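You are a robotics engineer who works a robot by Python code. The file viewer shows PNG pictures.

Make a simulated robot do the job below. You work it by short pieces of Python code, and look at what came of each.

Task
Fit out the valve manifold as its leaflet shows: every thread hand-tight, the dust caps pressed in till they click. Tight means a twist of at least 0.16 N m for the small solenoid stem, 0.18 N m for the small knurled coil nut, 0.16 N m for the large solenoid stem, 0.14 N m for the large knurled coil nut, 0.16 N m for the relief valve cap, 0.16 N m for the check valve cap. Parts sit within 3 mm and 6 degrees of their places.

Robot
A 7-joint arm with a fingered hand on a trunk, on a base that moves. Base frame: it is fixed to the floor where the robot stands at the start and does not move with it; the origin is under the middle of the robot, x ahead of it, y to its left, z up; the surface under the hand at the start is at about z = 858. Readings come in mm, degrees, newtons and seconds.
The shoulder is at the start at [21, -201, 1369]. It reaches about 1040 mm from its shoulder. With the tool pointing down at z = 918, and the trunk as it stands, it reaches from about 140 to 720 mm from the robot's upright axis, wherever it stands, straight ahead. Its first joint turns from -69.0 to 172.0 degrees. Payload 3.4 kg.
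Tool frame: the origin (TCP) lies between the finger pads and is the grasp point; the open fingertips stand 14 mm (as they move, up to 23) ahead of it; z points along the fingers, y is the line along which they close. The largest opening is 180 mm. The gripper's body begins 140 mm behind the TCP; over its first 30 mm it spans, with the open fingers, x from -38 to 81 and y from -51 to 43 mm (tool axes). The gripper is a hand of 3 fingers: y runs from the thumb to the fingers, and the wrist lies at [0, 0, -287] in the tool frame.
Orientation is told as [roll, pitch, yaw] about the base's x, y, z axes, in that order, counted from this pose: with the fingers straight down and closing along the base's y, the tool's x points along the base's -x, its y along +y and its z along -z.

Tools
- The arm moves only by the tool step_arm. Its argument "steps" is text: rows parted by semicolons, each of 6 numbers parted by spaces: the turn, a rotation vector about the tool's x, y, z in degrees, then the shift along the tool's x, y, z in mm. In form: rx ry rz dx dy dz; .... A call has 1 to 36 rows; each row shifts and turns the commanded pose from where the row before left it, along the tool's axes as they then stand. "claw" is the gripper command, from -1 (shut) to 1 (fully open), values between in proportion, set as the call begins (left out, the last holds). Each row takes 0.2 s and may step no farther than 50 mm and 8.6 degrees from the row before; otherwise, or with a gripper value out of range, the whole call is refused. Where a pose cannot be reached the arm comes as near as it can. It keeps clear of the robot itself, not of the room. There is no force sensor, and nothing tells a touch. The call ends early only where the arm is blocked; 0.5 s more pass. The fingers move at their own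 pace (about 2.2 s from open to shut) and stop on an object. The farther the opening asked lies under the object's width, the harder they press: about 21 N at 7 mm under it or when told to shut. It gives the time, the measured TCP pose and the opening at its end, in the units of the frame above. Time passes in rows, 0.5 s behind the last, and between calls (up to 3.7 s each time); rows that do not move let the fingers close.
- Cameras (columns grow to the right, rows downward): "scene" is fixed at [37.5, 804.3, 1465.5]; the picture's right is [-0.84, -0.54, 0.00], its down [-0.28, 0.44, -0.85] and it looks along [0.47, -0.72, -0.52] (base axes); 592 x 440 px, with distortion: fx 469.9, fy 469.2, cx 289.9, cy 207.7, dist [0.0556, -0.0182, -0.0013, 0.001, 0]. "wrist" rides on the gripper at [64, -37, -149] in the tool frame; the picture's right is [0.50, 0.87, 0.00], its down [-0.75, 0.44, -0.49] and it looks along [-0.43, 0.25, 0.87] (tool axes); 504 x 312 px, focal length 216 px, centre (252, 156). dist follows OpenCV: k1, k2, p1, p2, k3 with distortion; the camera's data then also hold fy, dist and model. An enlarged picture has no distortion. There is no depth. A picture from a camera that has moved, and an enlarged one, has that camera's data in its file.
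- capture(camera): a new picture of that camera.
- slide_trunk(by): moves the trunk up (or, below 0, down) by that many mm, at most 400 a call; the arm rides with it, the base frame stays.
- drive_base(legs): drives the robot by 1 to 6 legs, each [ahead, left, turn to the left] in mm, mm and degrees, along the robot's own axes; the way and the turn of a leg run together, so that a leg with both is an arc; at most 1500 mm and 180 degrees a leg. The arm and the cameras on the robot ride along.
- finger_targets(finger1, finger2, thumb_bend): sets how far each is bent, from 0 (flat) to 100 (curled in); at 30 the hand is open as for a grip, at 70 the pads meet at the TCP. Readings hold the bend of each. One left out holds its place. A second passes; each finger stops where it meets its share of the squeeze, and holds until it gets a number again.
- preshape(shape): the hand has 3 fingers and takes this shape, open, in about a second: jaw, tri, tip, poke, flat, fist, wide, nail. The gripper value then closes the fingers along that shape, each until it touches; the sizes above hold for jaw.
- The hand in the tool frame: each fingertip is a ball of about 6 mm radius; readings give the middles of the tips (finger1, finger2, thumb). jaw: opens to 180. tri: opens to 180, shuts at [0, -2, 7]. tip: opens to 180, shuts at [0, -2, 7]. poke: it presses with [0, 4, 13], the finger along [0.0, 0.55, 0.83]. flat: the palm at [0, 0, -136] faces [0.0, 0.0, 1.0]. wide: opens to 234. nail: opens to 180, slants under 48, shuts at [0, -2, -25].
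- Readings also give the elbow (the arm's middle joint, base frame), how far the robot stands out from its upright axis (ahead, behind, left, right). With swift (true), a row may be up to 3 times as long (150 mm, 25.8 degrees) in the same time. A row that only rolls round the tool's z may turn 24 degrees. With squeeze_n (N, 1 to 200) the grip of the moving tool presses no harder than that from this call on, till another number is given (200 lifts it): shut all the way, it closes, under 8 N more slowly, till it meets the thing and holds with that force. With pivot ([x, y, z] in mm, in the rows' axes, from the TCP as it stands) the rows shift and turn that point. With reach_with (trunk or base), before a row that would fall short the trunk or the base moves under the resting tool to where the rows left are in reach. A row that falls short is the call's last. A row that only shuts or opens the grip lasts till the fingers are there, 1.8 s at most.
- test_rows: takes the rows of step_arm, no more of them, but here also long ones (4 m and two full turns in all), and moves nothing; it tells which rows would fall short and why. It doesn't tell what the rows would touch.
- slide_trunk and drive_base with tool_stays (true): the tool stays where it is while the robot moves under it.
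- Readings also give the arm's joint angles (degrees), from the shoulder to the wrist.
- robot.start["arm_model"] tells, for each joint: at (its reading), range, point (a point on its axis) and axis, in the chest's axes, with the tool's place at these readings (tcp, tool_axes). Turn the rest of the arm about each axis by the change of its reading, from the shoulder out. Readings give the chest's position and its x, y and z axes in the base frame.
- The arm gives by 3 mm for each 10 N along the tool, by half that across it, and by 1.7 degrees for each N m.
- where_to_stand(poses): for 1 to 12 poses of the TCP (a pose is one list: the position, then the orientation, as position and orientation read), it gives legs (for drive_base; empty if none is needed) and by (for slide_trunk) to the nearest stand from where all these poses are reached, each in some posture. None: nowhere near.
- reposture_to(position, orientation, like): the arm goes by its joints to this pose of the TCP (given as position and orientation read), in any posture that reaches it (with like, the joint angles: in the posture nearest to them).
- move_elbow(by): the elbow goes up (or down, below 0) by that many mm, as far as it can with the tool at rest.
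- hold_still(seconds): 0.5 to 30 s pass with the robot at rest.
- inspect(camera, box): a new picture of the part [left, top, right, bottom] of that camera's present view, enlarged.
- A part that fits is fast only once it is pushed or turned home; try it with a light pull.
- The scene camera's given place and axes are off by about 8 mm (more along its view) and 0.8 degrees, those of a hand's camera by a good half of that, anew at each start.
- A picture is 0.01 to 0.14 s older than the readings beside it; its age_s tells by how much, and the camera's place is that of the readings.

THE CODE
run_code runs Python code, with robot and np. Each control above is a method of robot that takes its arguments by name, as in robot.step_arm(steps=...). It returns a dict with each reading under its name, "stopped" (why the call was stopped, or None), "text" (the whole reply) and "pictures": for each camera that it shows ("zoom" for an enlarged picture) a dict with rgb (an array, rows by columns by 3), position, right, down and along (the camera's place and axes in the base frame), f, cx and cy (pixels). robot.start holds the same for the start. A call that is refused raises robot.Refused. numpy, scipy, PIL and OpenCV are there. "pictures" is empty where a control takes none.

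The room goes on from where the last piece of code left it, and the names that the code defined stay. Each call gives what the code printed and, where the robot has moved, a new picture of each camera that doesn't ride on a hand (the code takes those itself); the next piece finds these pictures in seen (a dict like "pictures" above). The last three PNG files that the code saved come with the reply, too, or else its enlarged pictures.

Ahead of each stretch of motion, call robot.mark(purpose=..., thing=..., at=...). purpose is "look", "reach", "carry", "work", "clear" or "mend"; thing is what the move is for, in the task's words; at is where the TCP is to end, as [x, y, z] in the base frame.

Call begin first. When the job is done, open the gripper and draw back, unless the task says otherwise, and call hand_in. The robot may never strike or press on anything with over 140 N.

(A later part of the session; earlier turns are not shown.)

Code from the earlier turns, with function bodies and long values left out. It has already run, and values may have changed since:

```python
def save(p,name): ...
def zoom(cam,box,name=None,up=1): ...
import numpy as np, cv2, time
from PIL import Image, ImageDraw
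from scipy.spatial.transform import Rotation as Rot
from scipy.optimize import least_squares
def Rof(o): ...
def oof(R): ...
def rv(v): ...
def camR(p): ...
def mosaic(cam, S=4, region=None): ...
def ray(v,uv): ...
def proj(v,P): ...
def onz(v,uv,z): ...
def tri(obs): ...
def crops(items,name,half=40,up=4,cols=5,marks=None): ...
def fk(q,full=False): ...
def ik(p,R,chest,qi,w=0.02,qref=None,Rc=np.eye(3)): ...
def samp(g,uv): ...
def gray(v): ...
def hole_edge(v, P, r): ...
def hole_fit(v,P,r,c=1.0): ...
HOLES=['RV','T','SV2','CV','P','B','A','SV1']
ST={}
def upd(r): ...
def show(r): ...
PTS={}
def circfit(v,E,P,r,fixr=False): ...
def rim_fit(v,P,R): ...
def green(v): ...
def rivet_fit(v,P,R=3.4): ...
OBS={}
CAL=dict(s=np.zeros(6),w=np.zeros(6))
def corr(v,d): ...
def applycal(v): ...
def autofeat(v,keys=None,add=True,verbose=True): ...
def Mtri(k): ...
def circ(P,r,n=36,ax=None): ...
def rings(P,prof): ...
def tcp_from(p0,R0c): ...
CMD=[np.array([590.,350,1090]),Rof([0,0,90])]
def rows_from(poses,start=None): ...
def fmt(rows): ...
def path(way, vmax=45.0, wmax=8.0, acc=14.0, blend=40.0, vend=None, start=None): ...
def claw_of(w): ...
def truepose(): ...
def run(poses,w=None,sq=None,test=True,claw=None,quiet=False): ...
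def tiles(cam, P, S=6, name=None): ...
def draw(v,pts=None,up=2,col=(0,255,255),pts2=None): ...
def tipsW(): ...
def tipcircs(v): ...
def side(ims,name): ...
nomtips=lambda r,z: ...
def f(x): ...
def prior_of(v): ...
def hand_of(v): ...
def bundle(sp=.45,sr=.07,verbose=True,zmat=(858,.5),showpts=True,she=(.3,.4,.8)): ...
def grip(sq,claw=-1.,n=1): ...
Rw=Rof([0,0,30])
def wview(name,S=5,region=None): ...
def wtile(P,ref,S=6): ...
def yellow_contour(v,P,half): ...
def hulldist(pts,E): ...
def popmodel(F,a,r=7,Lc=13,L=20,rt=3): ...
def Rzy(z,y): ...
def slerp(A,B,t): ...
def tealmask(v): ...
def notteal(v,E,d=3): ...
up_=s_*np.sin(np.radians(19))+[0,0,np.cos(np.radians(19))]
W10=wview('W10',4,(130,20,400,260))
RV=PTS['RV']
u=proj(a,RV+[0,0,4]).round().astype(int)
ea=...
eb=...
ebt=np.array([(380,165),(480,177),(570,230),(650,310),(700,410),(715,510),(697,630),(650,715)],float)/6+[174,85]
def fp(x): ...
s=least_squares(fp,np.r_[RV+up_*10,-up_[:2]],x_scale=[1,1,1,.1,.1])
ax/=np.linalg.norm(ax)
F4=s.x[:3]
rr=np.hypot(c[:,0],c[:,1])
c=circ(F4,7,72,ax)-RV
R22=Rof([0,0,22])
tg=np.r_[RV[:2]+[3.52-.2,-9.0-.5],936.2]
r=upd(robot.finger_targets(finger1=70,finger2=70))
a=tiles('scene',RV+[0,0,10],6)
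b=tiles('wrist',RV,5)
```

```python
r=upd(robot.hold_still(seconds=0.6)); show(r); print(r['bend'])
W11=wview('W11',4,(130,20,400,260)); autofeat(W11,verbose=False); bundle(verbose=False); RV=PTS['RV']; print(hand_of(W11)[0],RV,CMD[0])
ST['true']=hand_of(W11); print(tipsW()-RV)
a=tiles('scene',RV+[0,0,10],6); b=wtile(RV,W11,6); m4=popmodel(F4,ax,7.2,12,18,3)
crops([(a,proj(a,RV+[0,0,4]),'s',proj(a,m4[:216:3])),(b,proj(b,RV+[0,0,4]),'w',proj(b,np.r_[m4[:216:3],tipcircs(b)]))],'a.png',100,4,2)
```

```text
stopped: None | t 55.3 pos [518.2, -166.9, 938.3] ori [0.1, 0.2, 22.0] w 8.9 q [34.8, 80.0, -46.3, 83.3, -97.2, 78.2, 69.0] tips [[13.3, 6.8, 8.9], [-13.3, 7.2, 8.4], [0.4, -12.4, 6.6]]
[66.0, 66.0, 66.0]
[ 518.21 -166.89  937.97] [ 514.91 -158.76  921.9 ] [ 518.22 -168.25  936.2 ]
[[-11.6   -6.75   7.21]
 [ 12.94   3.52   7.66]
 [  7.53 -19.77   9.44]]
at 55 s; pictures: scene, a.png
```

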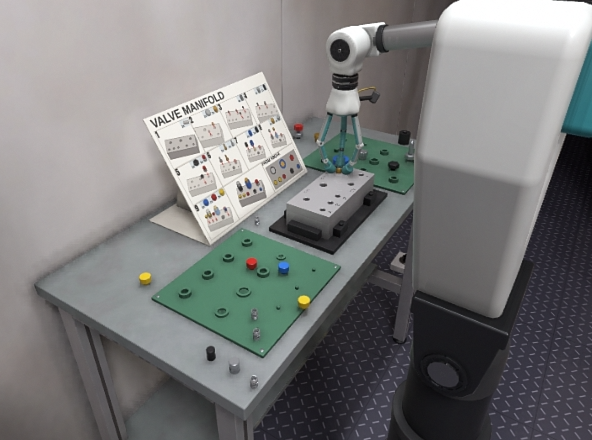

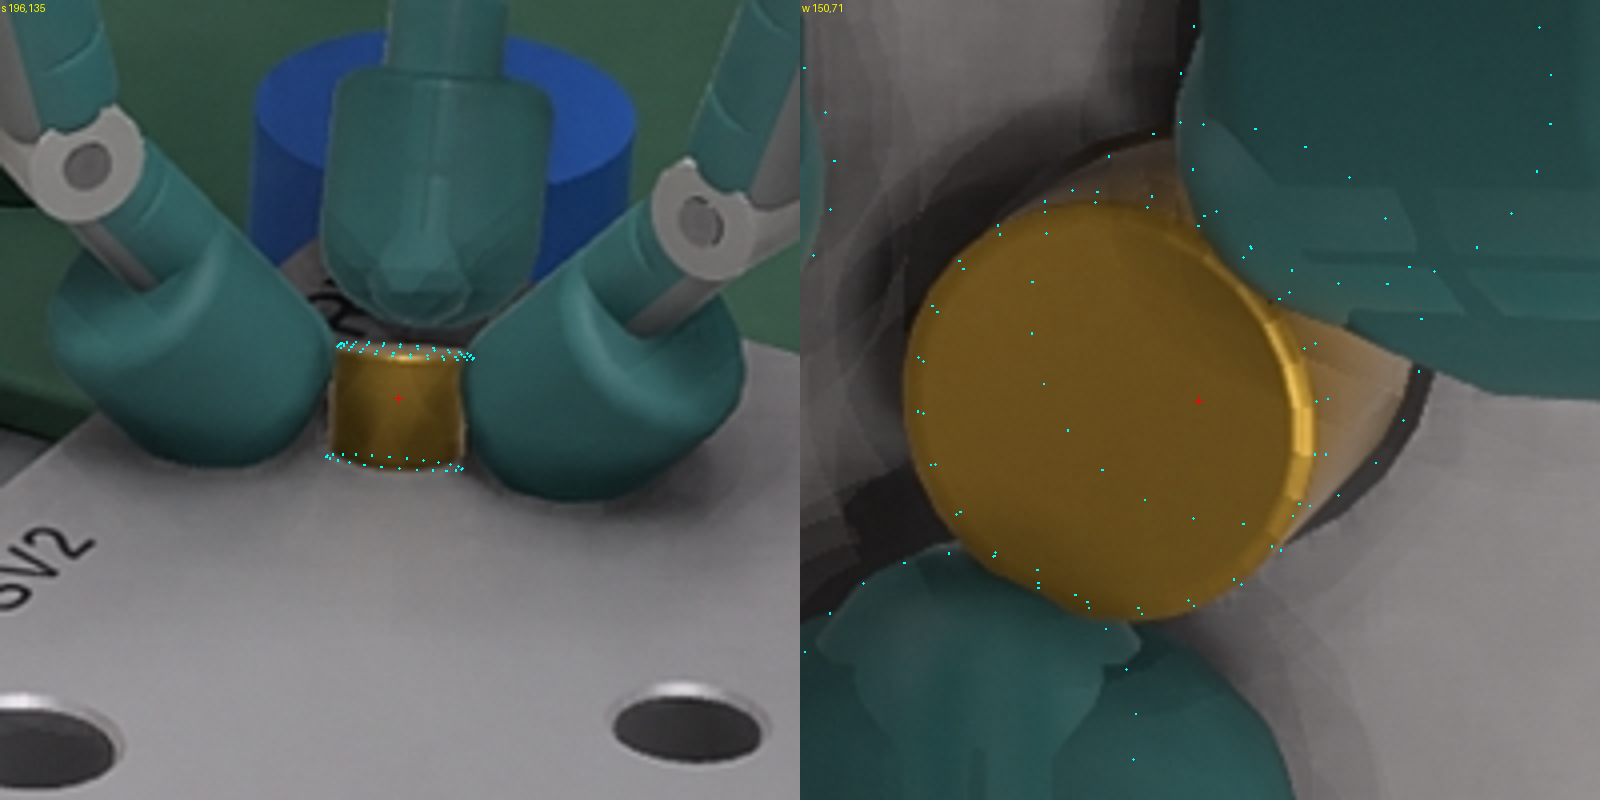

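```python
r=upd(robot.step_arm(steps='0 0 0 0 0 -1.0',squeeze_n=10)); CMD[0]=CMD[0]+[0,0,1.0]; show(r)
r=upd(robot.finger_targets(finger1=70,finger2=70)); show(r); print(r['bend']); ST['true']=truepose(); print(ST['true'][0],CMD[0])
a=tiles('scene',RV+[0,0,10],6); b=tiles('wrist',RV,6)
crops([(a,proj(a,RV+[0,0,4]),'s',proj(a,m4[:216:3])),(b,proj(b,RV+[0,0,4]),'w')],'a.png',100,4,2)
```

```text
stopped: None | t 55.8 pos [518.3, -167.1, 938.4] ori [0.1, 0.1, 21.9] w 9.1 q [34.8, 80.1, -46.3, 83.3, -97.1, 78.1, 69.0] tips [[13.3, 6.8, 8.9], [-12.9, 7.8, 9.4], [0.4, -12.4, 6.6]]
["joints allow a turn about the tool's z of: [100.0, -240.0]"]
stopped: None | t 56.7 pos [518.0, -167.1, 938.1] ori [0.1, 0.1, 22.0] w 7.1 q [34.7, 80.1, -46.3, 83.4, -97.1, 78.0, 68.9] tips [[12.0, 5.8, 9.3], [-11.0, 4.0, 8.3], [0.4, -12.4, 6.6]]
[67.0, 67.0, 66.0]
[ 518.65 -167.03  937.46] [ 518.22 -168.25  937.2 ]
at 57 s; pictures: scene, a.png
```

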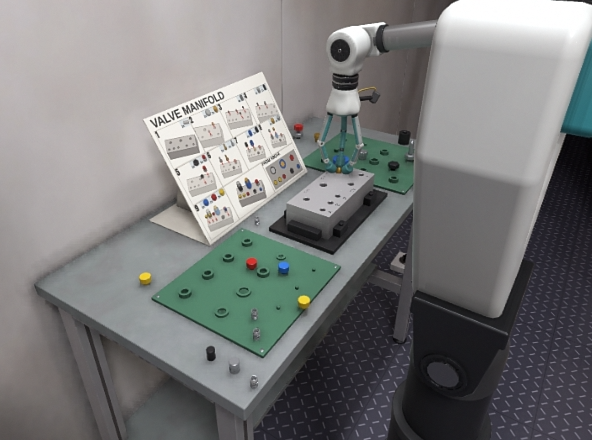

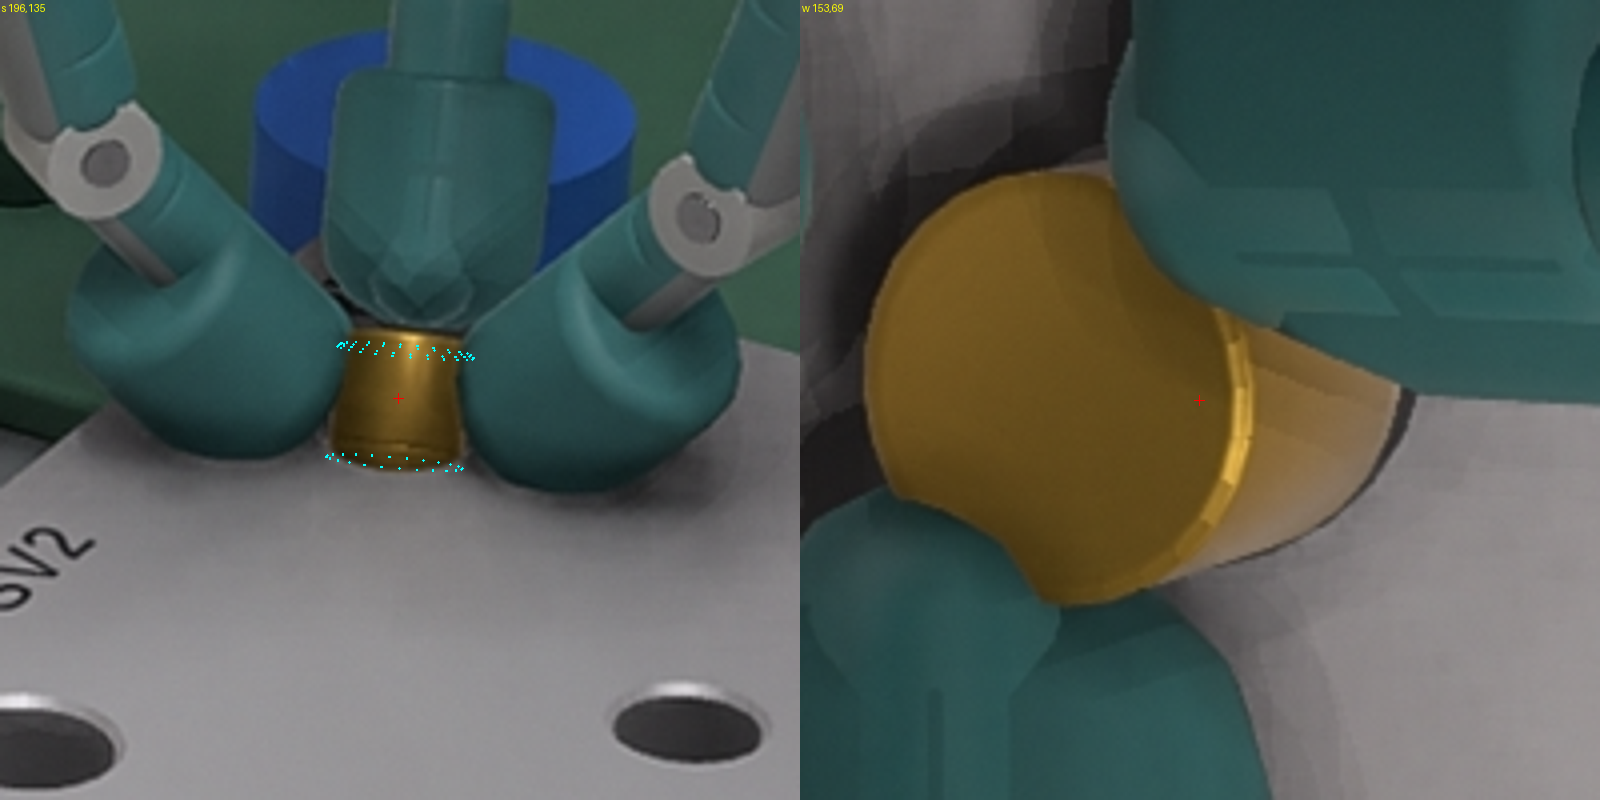

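```python
W12=wview('W12',4,(130,20,400,260)); autofeat(W12,verbose=False); bundle(verbose=False); RV=PTS['RV']; print(hand_of(W12)[0],RV,CMD[0])
ST['true']=hand_of(W12); print(tipsW()-RV)
b['dv']=W12['dv']; applycal(b); applycal(a)
ea=np.array([(330,430),(335,455),(466,425),(462,455),(380,328),(440,333)],float)/4+[196,135]
eb=(np.array([(905,497),(878,450),(866,380),(877,305),(915,238),(975,190),(1040,172),(1075,604),(1140,590),(1230,562),(1310,530),(1365,485),(1395,420)],float)-[800,0])/4+[153,69]
ebt=(np.array([(1245,335),(1254,400),(1243,480),(1205,548),(1150,588)],float)-[800,0])/4+[153,69]
def popm(F,ax,r=7.2): return np.r_[circ(F,r-.6,72,ax),circ(F+ax*.6,r,72,ax),circ(F+ax*12,r,72,ax),circ(F+ax*18,3,72,ax)]
def fp(x):
    ax=np.array([x[3],x[4],-1]); ax/=np.linalg.norm(ax); m=popm(x[:3],ax,x[5])
    return np.r_[hulldist(proj(a,m[:216]),ea)*.4*2,hulldist(proj(b,m[:216]),eb)*.135,hulldist(proj(b,m[:144]),ebt)*.135]
s=least_squares(fp,np.r_[F4,-.2,.5,7.2],x_scale=[1,1,1,.1,.1,1]); print(s.x,s.fun)
ax=np.r_[s.x[3:5],-1]; ax/=np.linalg.norm(ax); F5=s.x[:3]; print('tilt',np.degrees(np.arccos(-ax[2])),'lean az',np.degrees(np.arctan2(-ax[1],-ax[0])),'top',F5-RV,'shoulder',F5+ax*12-RV)
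print('pinch depth',(tipsW()[:2]-F5)@ax)
m4=popm(F5,ax,s.x[5])
crops([(a,proj(a,RV+[0,0,4]),'s',proj(a,m4[:216:3])),(b,proj(b,RV+[0,0,4]),'w',proj(b,m4[:216:3]))],'a.png',100,4,2)
```

```text
[ 518.05 -167.16  937.84] [ 514.93 -158.78  921.86] [ 518.22 -168.25  937.2 ]
[[-10.2   -7.45   6.7 ]
 [ 11.82  -0.55   7.67]
 [  7.36 -20.02   9.35]]
[ 517.16 -163.81  930.04   -0.3     0.65    7.2 ] [-0.3   0.5  -0.08 -0.36  0.24  0.32 -0.07  0.15  0.19  0.16  0.06  0.04  0.04 -0.08 -0.1  -0.09 -0.18 -0.05 -0.06  0.28  0.26  0.27  0.21  0.05]
tilt 35.74245167407409 lean az -65.27922062398875 top [ 2.23 -5.03  8.18] shoulder [-0.7   1.34 -1.56]
pinch depth [2.95 0.44]
at 57 s; pictures: a.png
```

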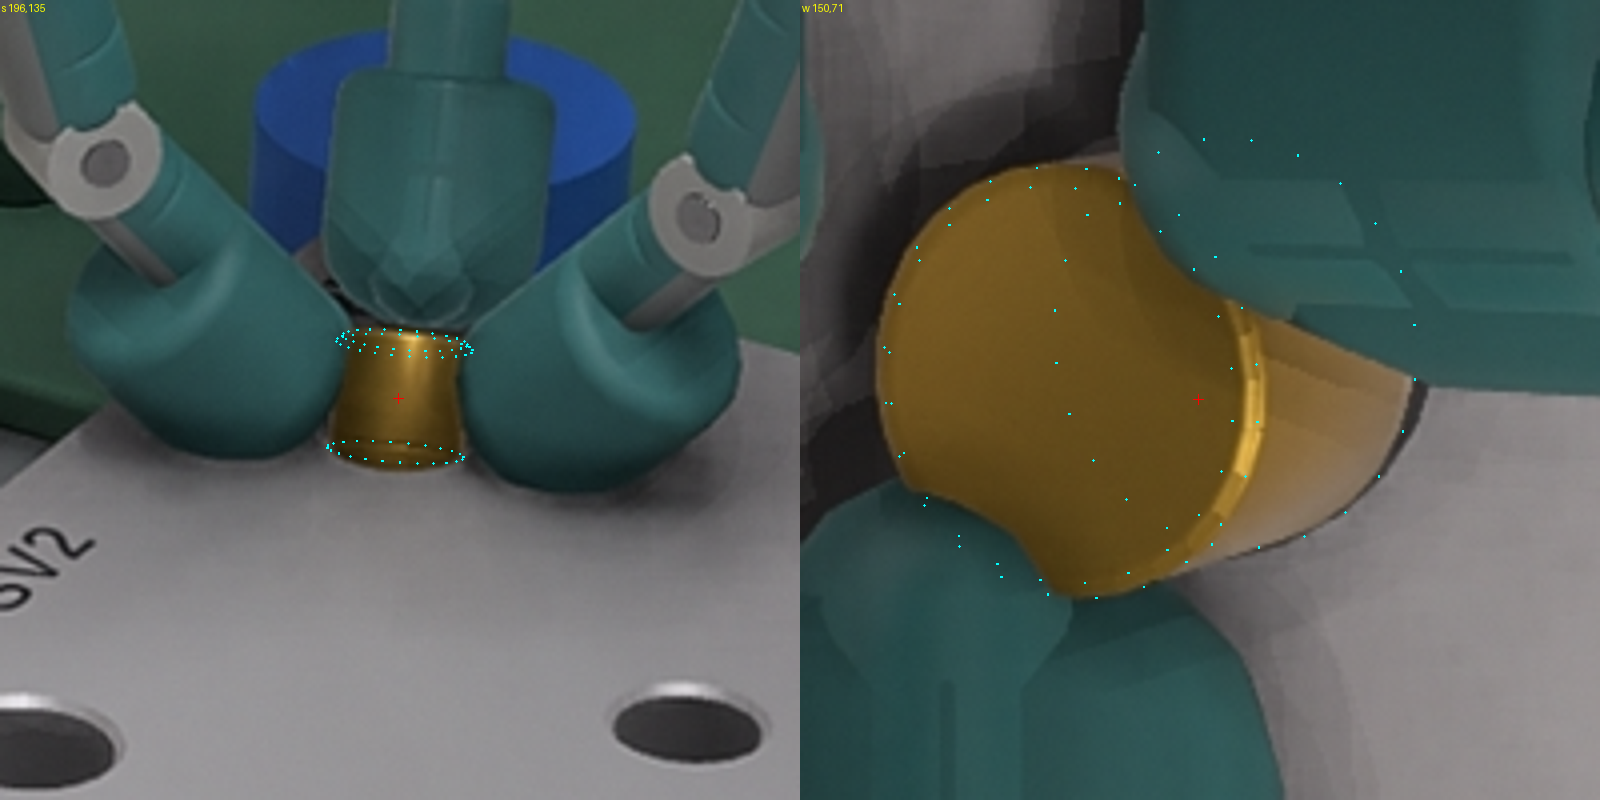

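```python
hp,hR=hand_of(W12); sh=F5+ax*12
axis=np.cross(ax,[0,0,-1.]); ang=np.arcsin(np.linalg.norm(axis)); axis/=np.linalg.norm(axis); ang*=33.5/35.74
off=hp-CMD[0]; off[2]=0.2
# expected static offset when tilted (seen at the first attempt)
offT=np.array([1.0,.5,-1.0])
R_0=CMD[1].copy(); poses=[]
for u in (.08,.22,.4,.6,.78,.92,1.):
    Q=Rot.from_rotvec(axis*ang*u).as_matrix(); shn=sh+u*(RV+[0,0,1.0]-sh)+[0,0,1.2*np.sin(np.pi*u)]
    poses.append((shn+Q@(hp-sh)-((1-u)*off+u*offT),Q@R_0))
print(poses[-1][0],oof(poses[-1][1]))
r=run(poses)
axn=Q@ax; F6=RV+[0,0,1]-axn*12
W13=wview('W13',4,(130,20,504,312)); autofeat(W13); bundle(verbose=False); RV=PTS['RV']; print(hand_of(W13)[0],RV,CMD[0]); ST['true']=hand_of(W13); print(tipsW()-RV)
a=tiles('scene',RV+[0,0,10],6); b=wtile(RV+[0,0,7],W13,6); m4=popm(F6,axn)
crops([(a,proj(a,RV+[0,0,7]),'s',proj(a,m4[::3])),(b,proj(b,RV+[0,0,7]),'w',proj(b,m4[:216:3]))],'a.png',100,4,2)
```

```text
[ 512.98 -158.63  944.24] [-33.47  -1.5   22.45]
stopped: None | t 58.7 pos [513.0, -158.1, 944.7] ori [-33.3, -1.4, 22.2] w 6.0 q [32.8, 80.5, -49.8, 112.5, -137.8, 83.4, 104.4] tips [[11.9, 4.7, 8.9], [-11.0, 4.0, 8.3], [0.4, -12.4, 6.6]]
["joints allow a turn about the tool's z of: [70.0, -280.0]"]
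  true [ 512.9  -158.89  943.44] [-33.43  -1.36  22.28] true-cmd [-0.07 -0.27 -0.8 ] [-0.01  0.14 -0.17]
RV False [1.87 1.66] r 8.31 sd 0.06 n 16
T True [1.38 1.1 ] r 7.34 sd 0.03 n 72
SV2 False [2.2  1.37] r 9.86 sd 0.11 n 59
B True [4.45 0.47] r 7.20 sd 0.05 n 45
r4 True [-1.01  1.53] r 3.88 sd 0.21 n 45
[ 513.11 -158.89  944.03] [ 514.9  -158.69  921.75] [ 512.98 -158.63  944.24]
[[-12.22  -5.5   11.98]
 [  9.05   2.91  13.42]
 [  3.09 -13.32  23.57]]
at 59 s; pictures: scene, a.png
```

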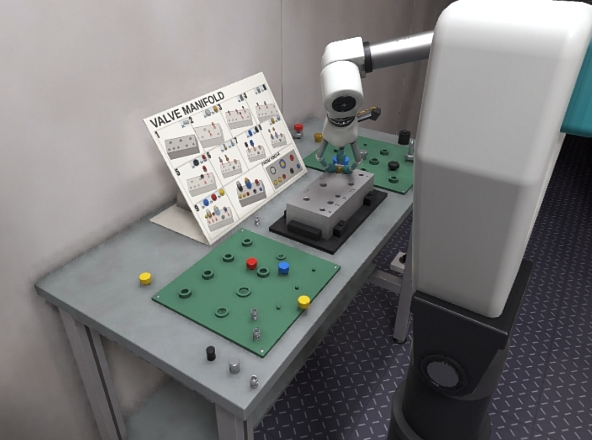

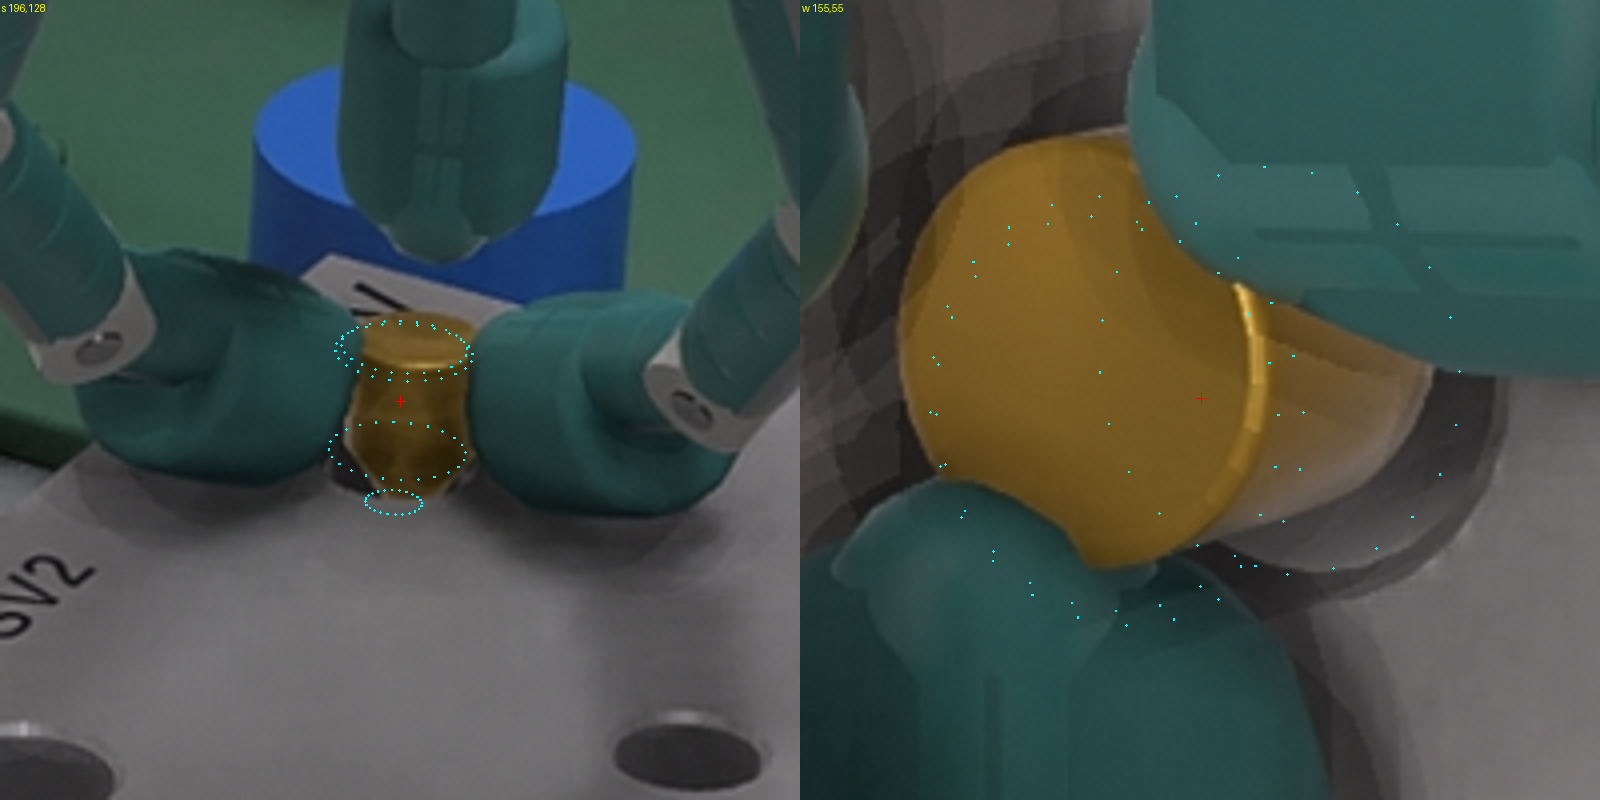

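```python
del OBS['W13','B']; OBS['W13','SV2']=rim_fit(W13,PTS['SV2'],9.95)[0]
bundle(showpts=False); RV=PTS['RV']; print(hand_of(W13)[0],RV); b['dv']=W13['dv']; applycal(b); applycal(a)
ea=np.array([(380,316),(410,311),(450,316),(345,425),(346,448),(470,448),(472,340)],float)/4+[196,128]
eat=np.array([(380,316),(410,311),(450,316),(420,372),(385,367),(455,365)],float)/4+[196,128]
eac=np.array([(362,472),(380,492),(455,473),(440,490)],float)/4+[196,128]
eb=(np.array([(938,477),(910,420),(899,340),(912,265),(955,195),(1020,148),(1080,137),(1120,128),(1110,568),(1160,558),(1240,532),(1320,503),(1385,460),(1420,410),(1433,370)],float)-[800,0])/4+[155,55]
ebt=(np.array([(1258,305),(1268,380),(1255,460),(1220,520),(1170,555)],float)-[800,0])/4+[155,55]
def fp(x):
    ax=np.array([x[3],x[4],-1]); ax/=np.linalg.norm(ax); m=popm(x[:3],ax,7.15)
    return np.r_[hulldist(proj(a,m),np.r_[ea,eac])*.4,hulldist(proj(a,m[:144]),eat)*.4,hulldist(proj(b,m[:216]),eb)*.135,hulldist(proj(b,m[:144]),ebt)*.135]
s=least_squares(fp,np.r_[F6,0.01,0.01],x_scale=[1,1,1,.1,.1]); print(s.x,s.fun)
ax=np.r_[s.x[3:5],-1]; ax/=np.linalg.norm(ax); F6=s.x[:3]; print('tilt',np.degrees(np.arccos(-ax[2])),'lean az',np.degrees(np.arctan2(-ax[1],-ax[0])),'top',F6-RV,'shoulder',F6+ax*12-RV)
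m4=popm(F6,ax,7.15); ST['true']=hand_of(W13); print(tipsW()-RV)
crops([(a,proj(a,RV+[0,0,7]),'s',proj(a,m4[::3])),(b,proj(b,RV+[0,0,7]),'w',proj(b,np.r_[m4[:216:3],circ(RV,8.45)]))],'a.png',100,4,2)
```

```text
S0 rms px 0.09 max r2 0.19 22 
W0 rms px 0.06 max r4 0.24 14 [-0.3   0.37  0.23  0.02 -0.01  0.05]
W1 rms px 0.09 max sp4 0.26 13 [ 0.15 -0.49  0.32 -0.02 -0.05 -0.04]
W2 rms px 0.17 max ball 0.38 9 [-0.2   0.19 -0.27  0.    0.02  0.02]
W3 rms px 0.22 max ball 0.32 2 [-0.09 -0.25  0.26 -0.02  0.03 -0.02]
W4 rms px 0.05 max SV2 0.09 5 [-0.23  0.39  0.13  0.02  0.    0.1 ]
W6 rms px 0.10 max T 0.16 3 [ 0.65 -0.31 -0.65 -0.06 -0.    0.07]
W7 rms px 0.12 max SV2 0.19 3 [-0.03  0.52  0.11 -0.03 -0.03  0.09]
W8 rms px 0.04 max SV1 0.06 4 [ 0.16 -0.13 -0.02  0.   -0.01 -0.02]
W9 rms px 0.03 max T 0.05 3 [-0.15 -0.04 -0.43 -0.05  0.02 -0.02]
W10 rms px 0.03 max T 0.04 4 [ 0.3  -0.47 -0.25 -0.05 -0.03 -0.05]
W11 rms px 0.07 max T 0.10 2 [-0.2   0.35  0.51  0.04  0.01 -0.05]
W12 rms px 0.05 max T 0.08 2 [-0.24  0.28  0.24  0.02  0.02 -0.03]
W13 rms px 0.13 max r4 0.26 3 [ 0.32 -0.36  0.01  0.05  0.07 -0.07]
cost 25.996506963535374 scene [ 6.31 -7.74 -1.37 -0.47 -0.24 -0.48] [0.88 0.61 0.72 0.03 0.05 0.03] 
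wrist [ 0.31 -2.05  2.98 -0.39 -0.07 -0.27] [0.25 0.35 0.4  0.04 0.04 0.05]
[ 513.09 -158.87  944.03] [ 514.92 -158.68  921.76]
[ 515.13 -161.19  935.19   -0.04    0.02] [-0.09  0.06  0.12 -0.26 -0.1  -0.56 -0.77  0.07 -0.15 -0.06 -0.07 -0.09  0.06  0.12  0.08 -0.1  -0.11  0.04  0.07  0.02  0.01  0.    0.2   0.13
  0.15 -0.14 -0.08 -0.03 -0.06  0.06  0.22  0.27  0.08  0.05  0.11  0.12 -0.  ]
tilt 2.6373896073457894 lean az -25.008384771570093 top [ 0.22 -2.51 13.42] shoulder [-0.28 -2.28  1.44]
[[-12.25  -5.49  11.96]
 [  9.02   2.93  13.4 ]
 [  3.07 -13.3   23.55]]
at 59 s; pictures: a.png
```

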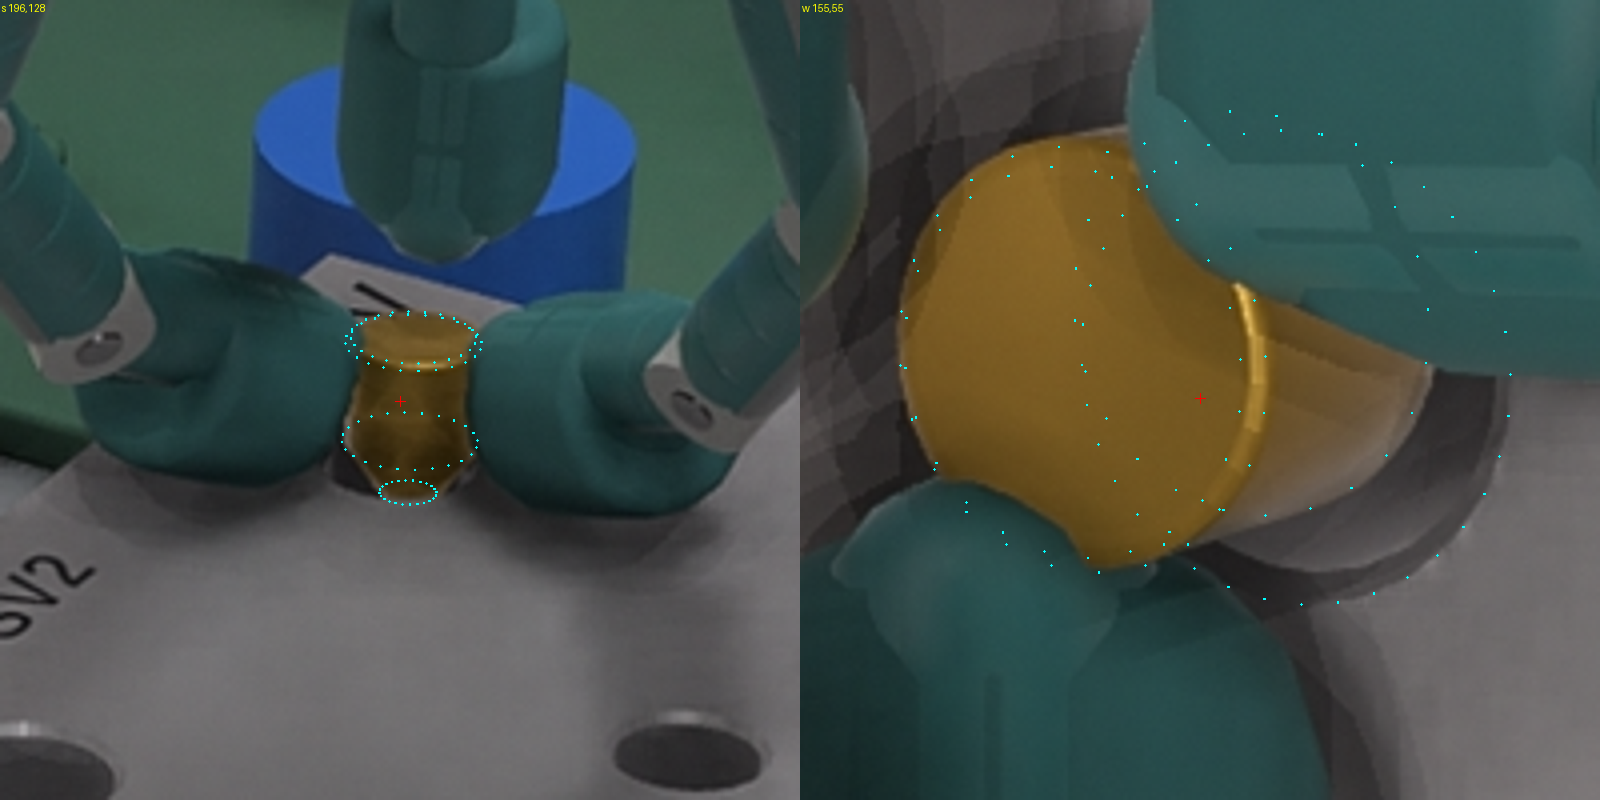

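```python
Rn=CMD[1].copy(); c0=CMD[0].copy(); d=np.array([.2,2.35,0])
r=run([(c0+d*.6+[0,0,.2],Rn),(c0+d,Rn),(c0+d+[0,0,-1.2],Rn),(c0+d+[0,0,-2.6],Rn),(c0+d+[0,0,-4.1],Rn),(c0+d+[0,0,-5.3],Rn)])
m4=popm(np.r_[RV[:2],F6[2]-5.3],np.array([0,0,-1.]),7.15)
a=tiles('scene',RV+[0,0,10],6); b=tiles('wrist',RV+[0,0,4],6)
crops([(a,proj(a,RV+[0,0,4]),'s',proj(a,m4[:144:3])),(b,proj(b,RV+[0,0,4]),'w',proj(b,np.r_[m4[72:144:3],circ(RV,8.45)]))],'a.png',100,4,2)
```

```text
stopped: None | t 60.1 pos [513.6, -154.5, 939.8] ori [-33.3, -1.4, 22.2] w 5.8 q [36.1, 80.1, -53.8, 112.4, -138.0, 83.2, 105.4] tips [[11.9, 4.7, 8.9], [-11.0, 4.0, 8.3], [0.4, -12.4, 6.6]]
["joints allow a turn about the tool's z of: [70.0, -280.0]"]
  true [ 514.08 -155.84  938.86] [-33.36  -1.27  22.18] true-cmd [ 0.9   0.44 -0.08] [ 0.02  0.26 -0.27]
at 60 s; pictures: scene, a.png
```

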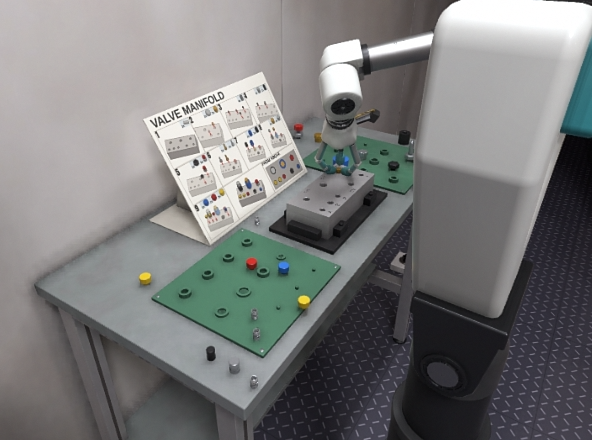

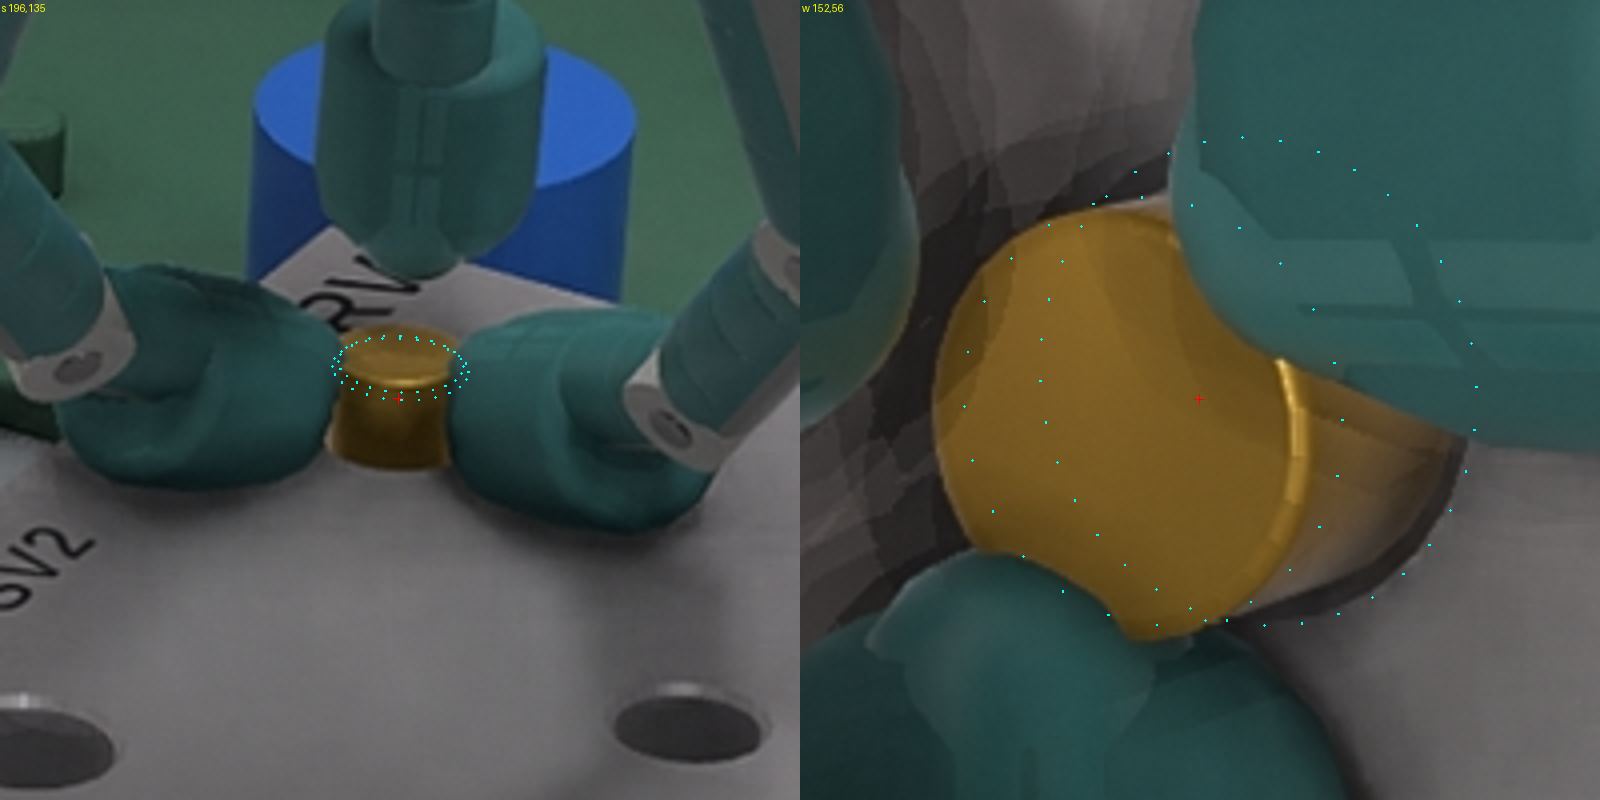

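```python
robot.mark(purpose='clear',thing='relief valve poppet',at=[float(x) for x in CMD[0]])
r=upd(robot.finger_targets(finger1=64.5,finger2=64.5)); show(r); print(r['bend'])
a=tiles('scene',RV+[0,0,10],6); b=tiles('wrist',RV,5)
side([draw(a,None,1.3),draw(b,None,1.5)],'a.png')
```

```text
stopped: None | t 61.4 pos [512.9, -154.9, 940.8] ori [-33.5, -1.4, 22.2] w 11.7 q [36.1, 80.2, -53.8, 112.4, -138.0, 83.2, 105.3] tips [[18.3, 6.8, 7.6], [-16.8, 6.6, 8.7], [0.4, -12.4, 6.6]]
[64.0, 65.0, 66.0]
at 61 s; pictures: scene, a.png
```

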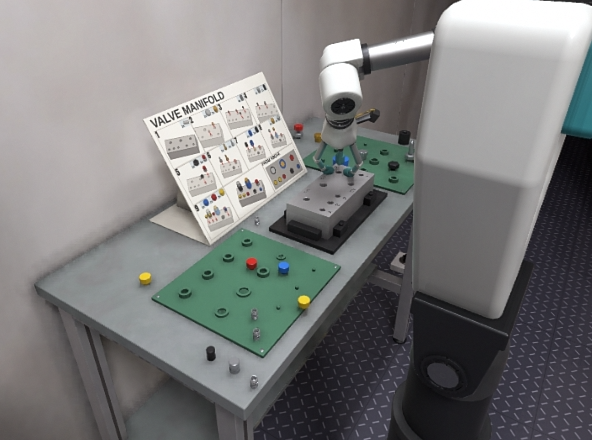

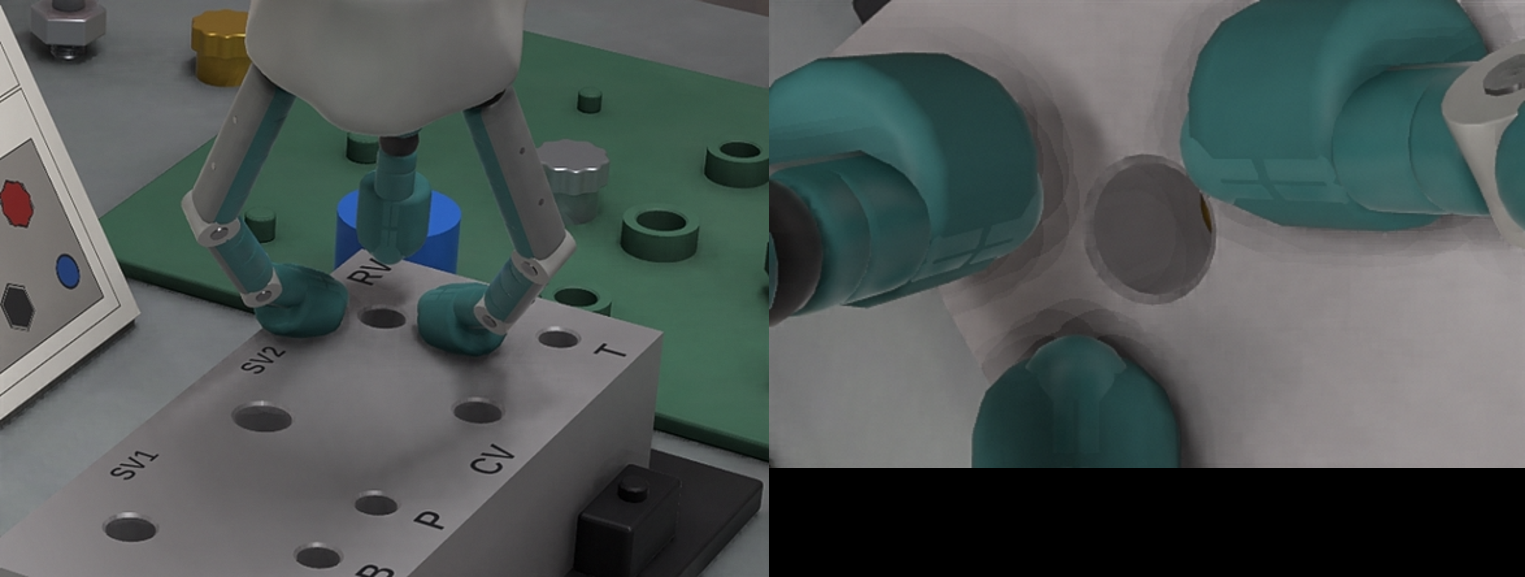

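```python
def reach(P,R,w,zs,via=(),thing='',up=45,R1=None,sq=None,appr=45):
    # P: TCP target; rise, cross at zs, come straight down
    P=np.array(P,float); robot.mark(purpose='reach',thing=thing,at=[float(x) for x in P])
    way=[(np.r_[CMD[0][:2],max(zs,CMD[0][2]+10)],R1 if R1 is not None else CMD[1])]+list(via)+[(np.r_[P[:2],max(zs,P[2]+appr)],R),(P,R)]
    return run(path(way,blend=35,vend=5),w=w,sq=sq)
def look2(P,prof=None,Ss=6,Sw=5,name='a.png',extra=None,tips=True):
    P=np.array(P,float); a=tiles('scene',P,Ss); b=tiles('wrist',P,Sw)
    m=rings(P,prof) if prof else None
    if extra is not None: m=extra if m is None else np.r_[m,extra]
    side([draw(a,tipcircs(a) if tips else None,1.4,pts2=m),draw(b,tipcircs(b) if tips else None,1.7,pts2=m)],name); return a,b
P=PTS['sp1']; print(P)
r=reach(P+[-.2,-.4,3],Rw,30,975,thing='spring',R1=slerp(CMD[1],Rw,.25))
look2(P,[(0,6)]);
```

```text
[611.29  62.47 866.82]
stopped: None | t 64.3 pos [612.2, 64.0, 868.9] ori [0.1, -0.1, 30.0] w 31.2 q [43.9, 50.7, -50.7, 83.0, -117.4, 87.1, 83.3] tips [[19.0, 11.5, 6.7], [-17.9, 11.5, 6.6], [0.0, -21.9, 6.6]]
["joints allow a turn about the tool's z of: [90.0, -260.0]"]
  true [611.11  62.37 868.15] [-0.06  0.02 30.04] true-cmd [ 0.03  0.3  -1.68] [-0.06 -0.02  0.04]
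at 64 s; pictures: scene, a.png
```

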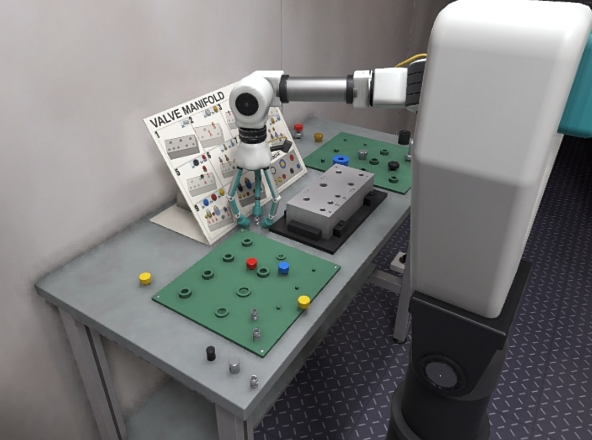

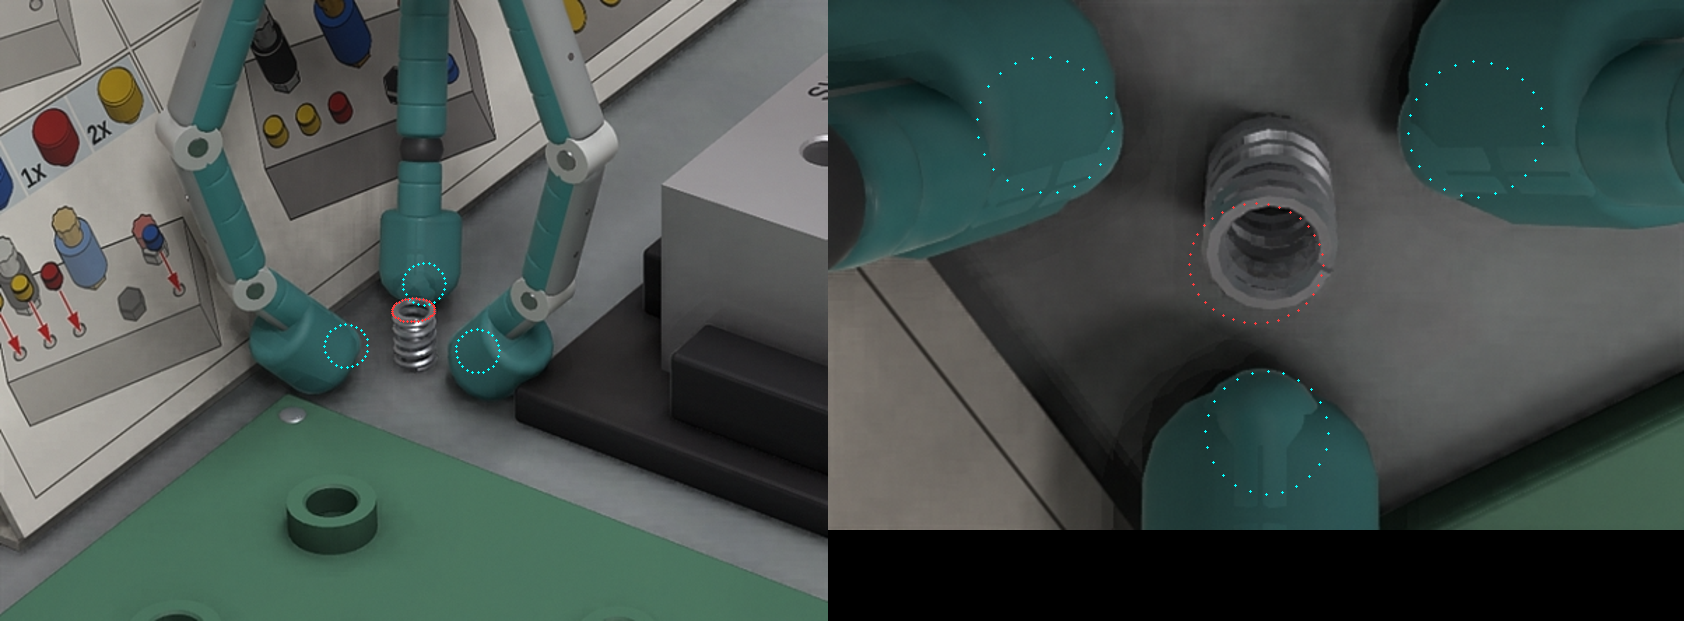

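```python
r=grip(7,n=2)
def carry(P,R,zs,via=(),thing='',at=None,R1=None,vmax=45):
    P=np.array(P,float); robot.mark(purpose='carry',thing=thing,at=[float(x) for x in (P if at is None else at)])
    way=[(np.r_[CMD[0][:2],zs],R1 if R1 is not None else CMD[1])]+list(via)+[(np.r_[P[:2],max(zs,P[2]+25)],R),(P,R)]
    return run(path(way,blend=30,vend=5,vmax=vmax))
a,b=look2(P,[(0,6)])
```

```text
stopped: None | t 65.7 pos [612.2, 63.7, 868.9] ori [0.1, -0.2, 30.0] w 10.5 q [43.9, 50.7, -50.7, 83.0, -117.4, 87.0, 83.3] tips [[7.0, 4.5, 7.5], [-9.1, 4.2, 7.1], [0.0, -10.8, 6.3]]
["joints allow a turn about the tool's z of: [90.0, -260.0]"]
  bend [70.0, 68.0, 67.0] true [611.14  62.15 868.07]
at 66 s; pictures: scene, a.png
```

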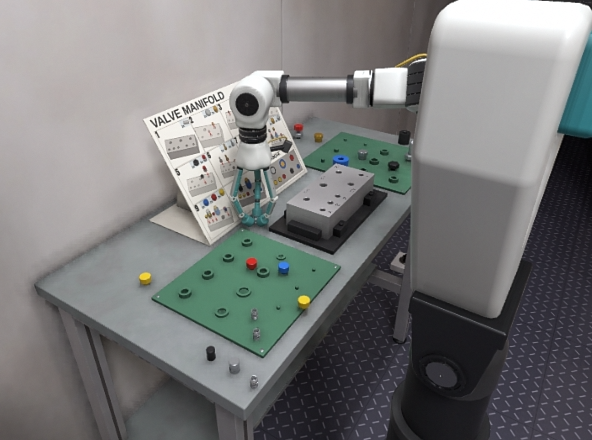

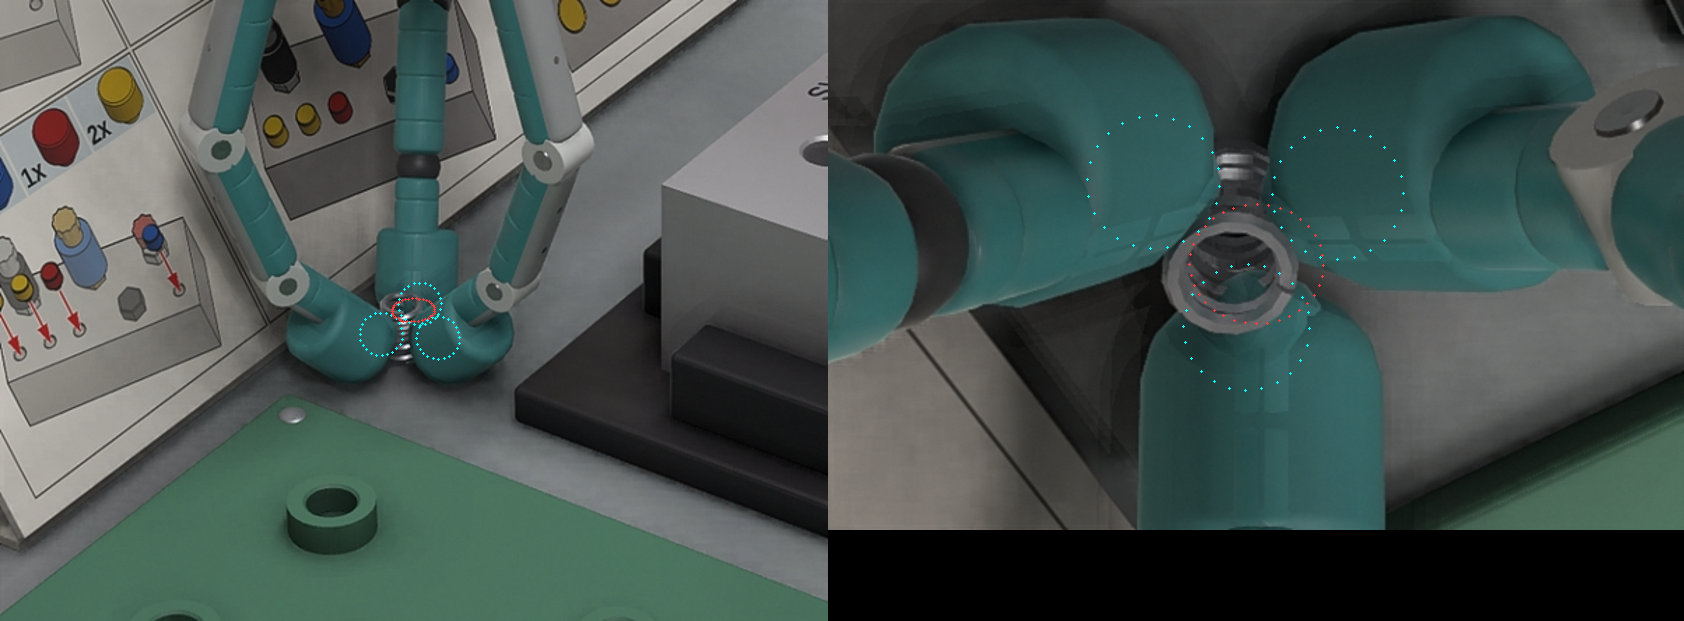

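```python
SV2=PTS['SV2']; r=carry(np.r_[SV2[:2]+[-2,0],949],Rw,985,thing='spring',at=np.r_[SV2[:2],937])
NV=[14]
def locate(S=4,region=(100,10,420,290),fullb=False):
    n='W%d'%NV[0]; NV[0]+=1; v=wview(n,S,region); got=autofeat(v,verbose=False)
    # resection with the map fixed
    ks=[k for k in got]; pr=prior_of(v)
    def f(d):
        p,R=corr(v,CAL['w']); p=p+d[:3]; R=rv(d[3:])@R; out=[(d-pr)[:3]/.5,(d-pr)[3:]/.07]
        for k in ks:
            q=(PTS[k]-p)@R; out.append((np.array([v['cx'],v['cy']])+v['f']*q[:2]/q[2]-OBS[n,k])/(.25 if k in HOLES else .5))
        return np.concatenate(out)
    s=least_squares(f,pr,loss='soft_l1'); v['dv']=s.x; applycal(v); ST['true']=hand_of(v)
    print(n,got,'res %.2f'%np.abs(s.fun).max(),'hand',ST['true'][0],oof(ST['true'][1]),'hand-cmd',ST['true'][0]-CMD[0]); return v
V=locate()
hp,hR=ST['true']; Pt=hp+hR@[-2,0,1.5]
a=tiles('scene',Pt-[0,0,10],6); b=wtile(Pt-[0,0,5],V,6)
crops([(a,proj(a,Pt-[0,0,10]),'s'),(b,proj(b,Pt-[0,0,5]),'w')],'a.png',100,4,2)
crops([(V,proj(V,PTS[k]),k) for k in ('RV','CV')],'b.png',50,5,2)
```

```text
stopped: None | t 68.4 pos [512.7, -78.1, 948.3] ori [0.1, -0.2, 30.0] w 9.9 q [35.0, 77.6, -44.7, 96.4, -101.6, 82.0, 75.3] tips [[7.0, 4.5, 7.5], [-9.1, 4.2, 7.1], [-0.1, -11.7, 6.5]]
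["joints allow a turn about the tool's z of: [100.0, -240.0]"]
  true [512.37 -77.56 947.93] [-0.   -0.11 30.  ] true-cmd [ 0.64  1.14 -1.07] [ 0.06 -0.1   0.  ]
W14 ['RV', 'CV', 'P', 'SV1', 'r6'] res 1.78 hand [512.85 -77.29 948.25] [ 0.01 -0.09 30.04] hand-cmd [ 1.12  1.42 -0.75]
at 68 s; pictures: scene, a.png, b.png
```

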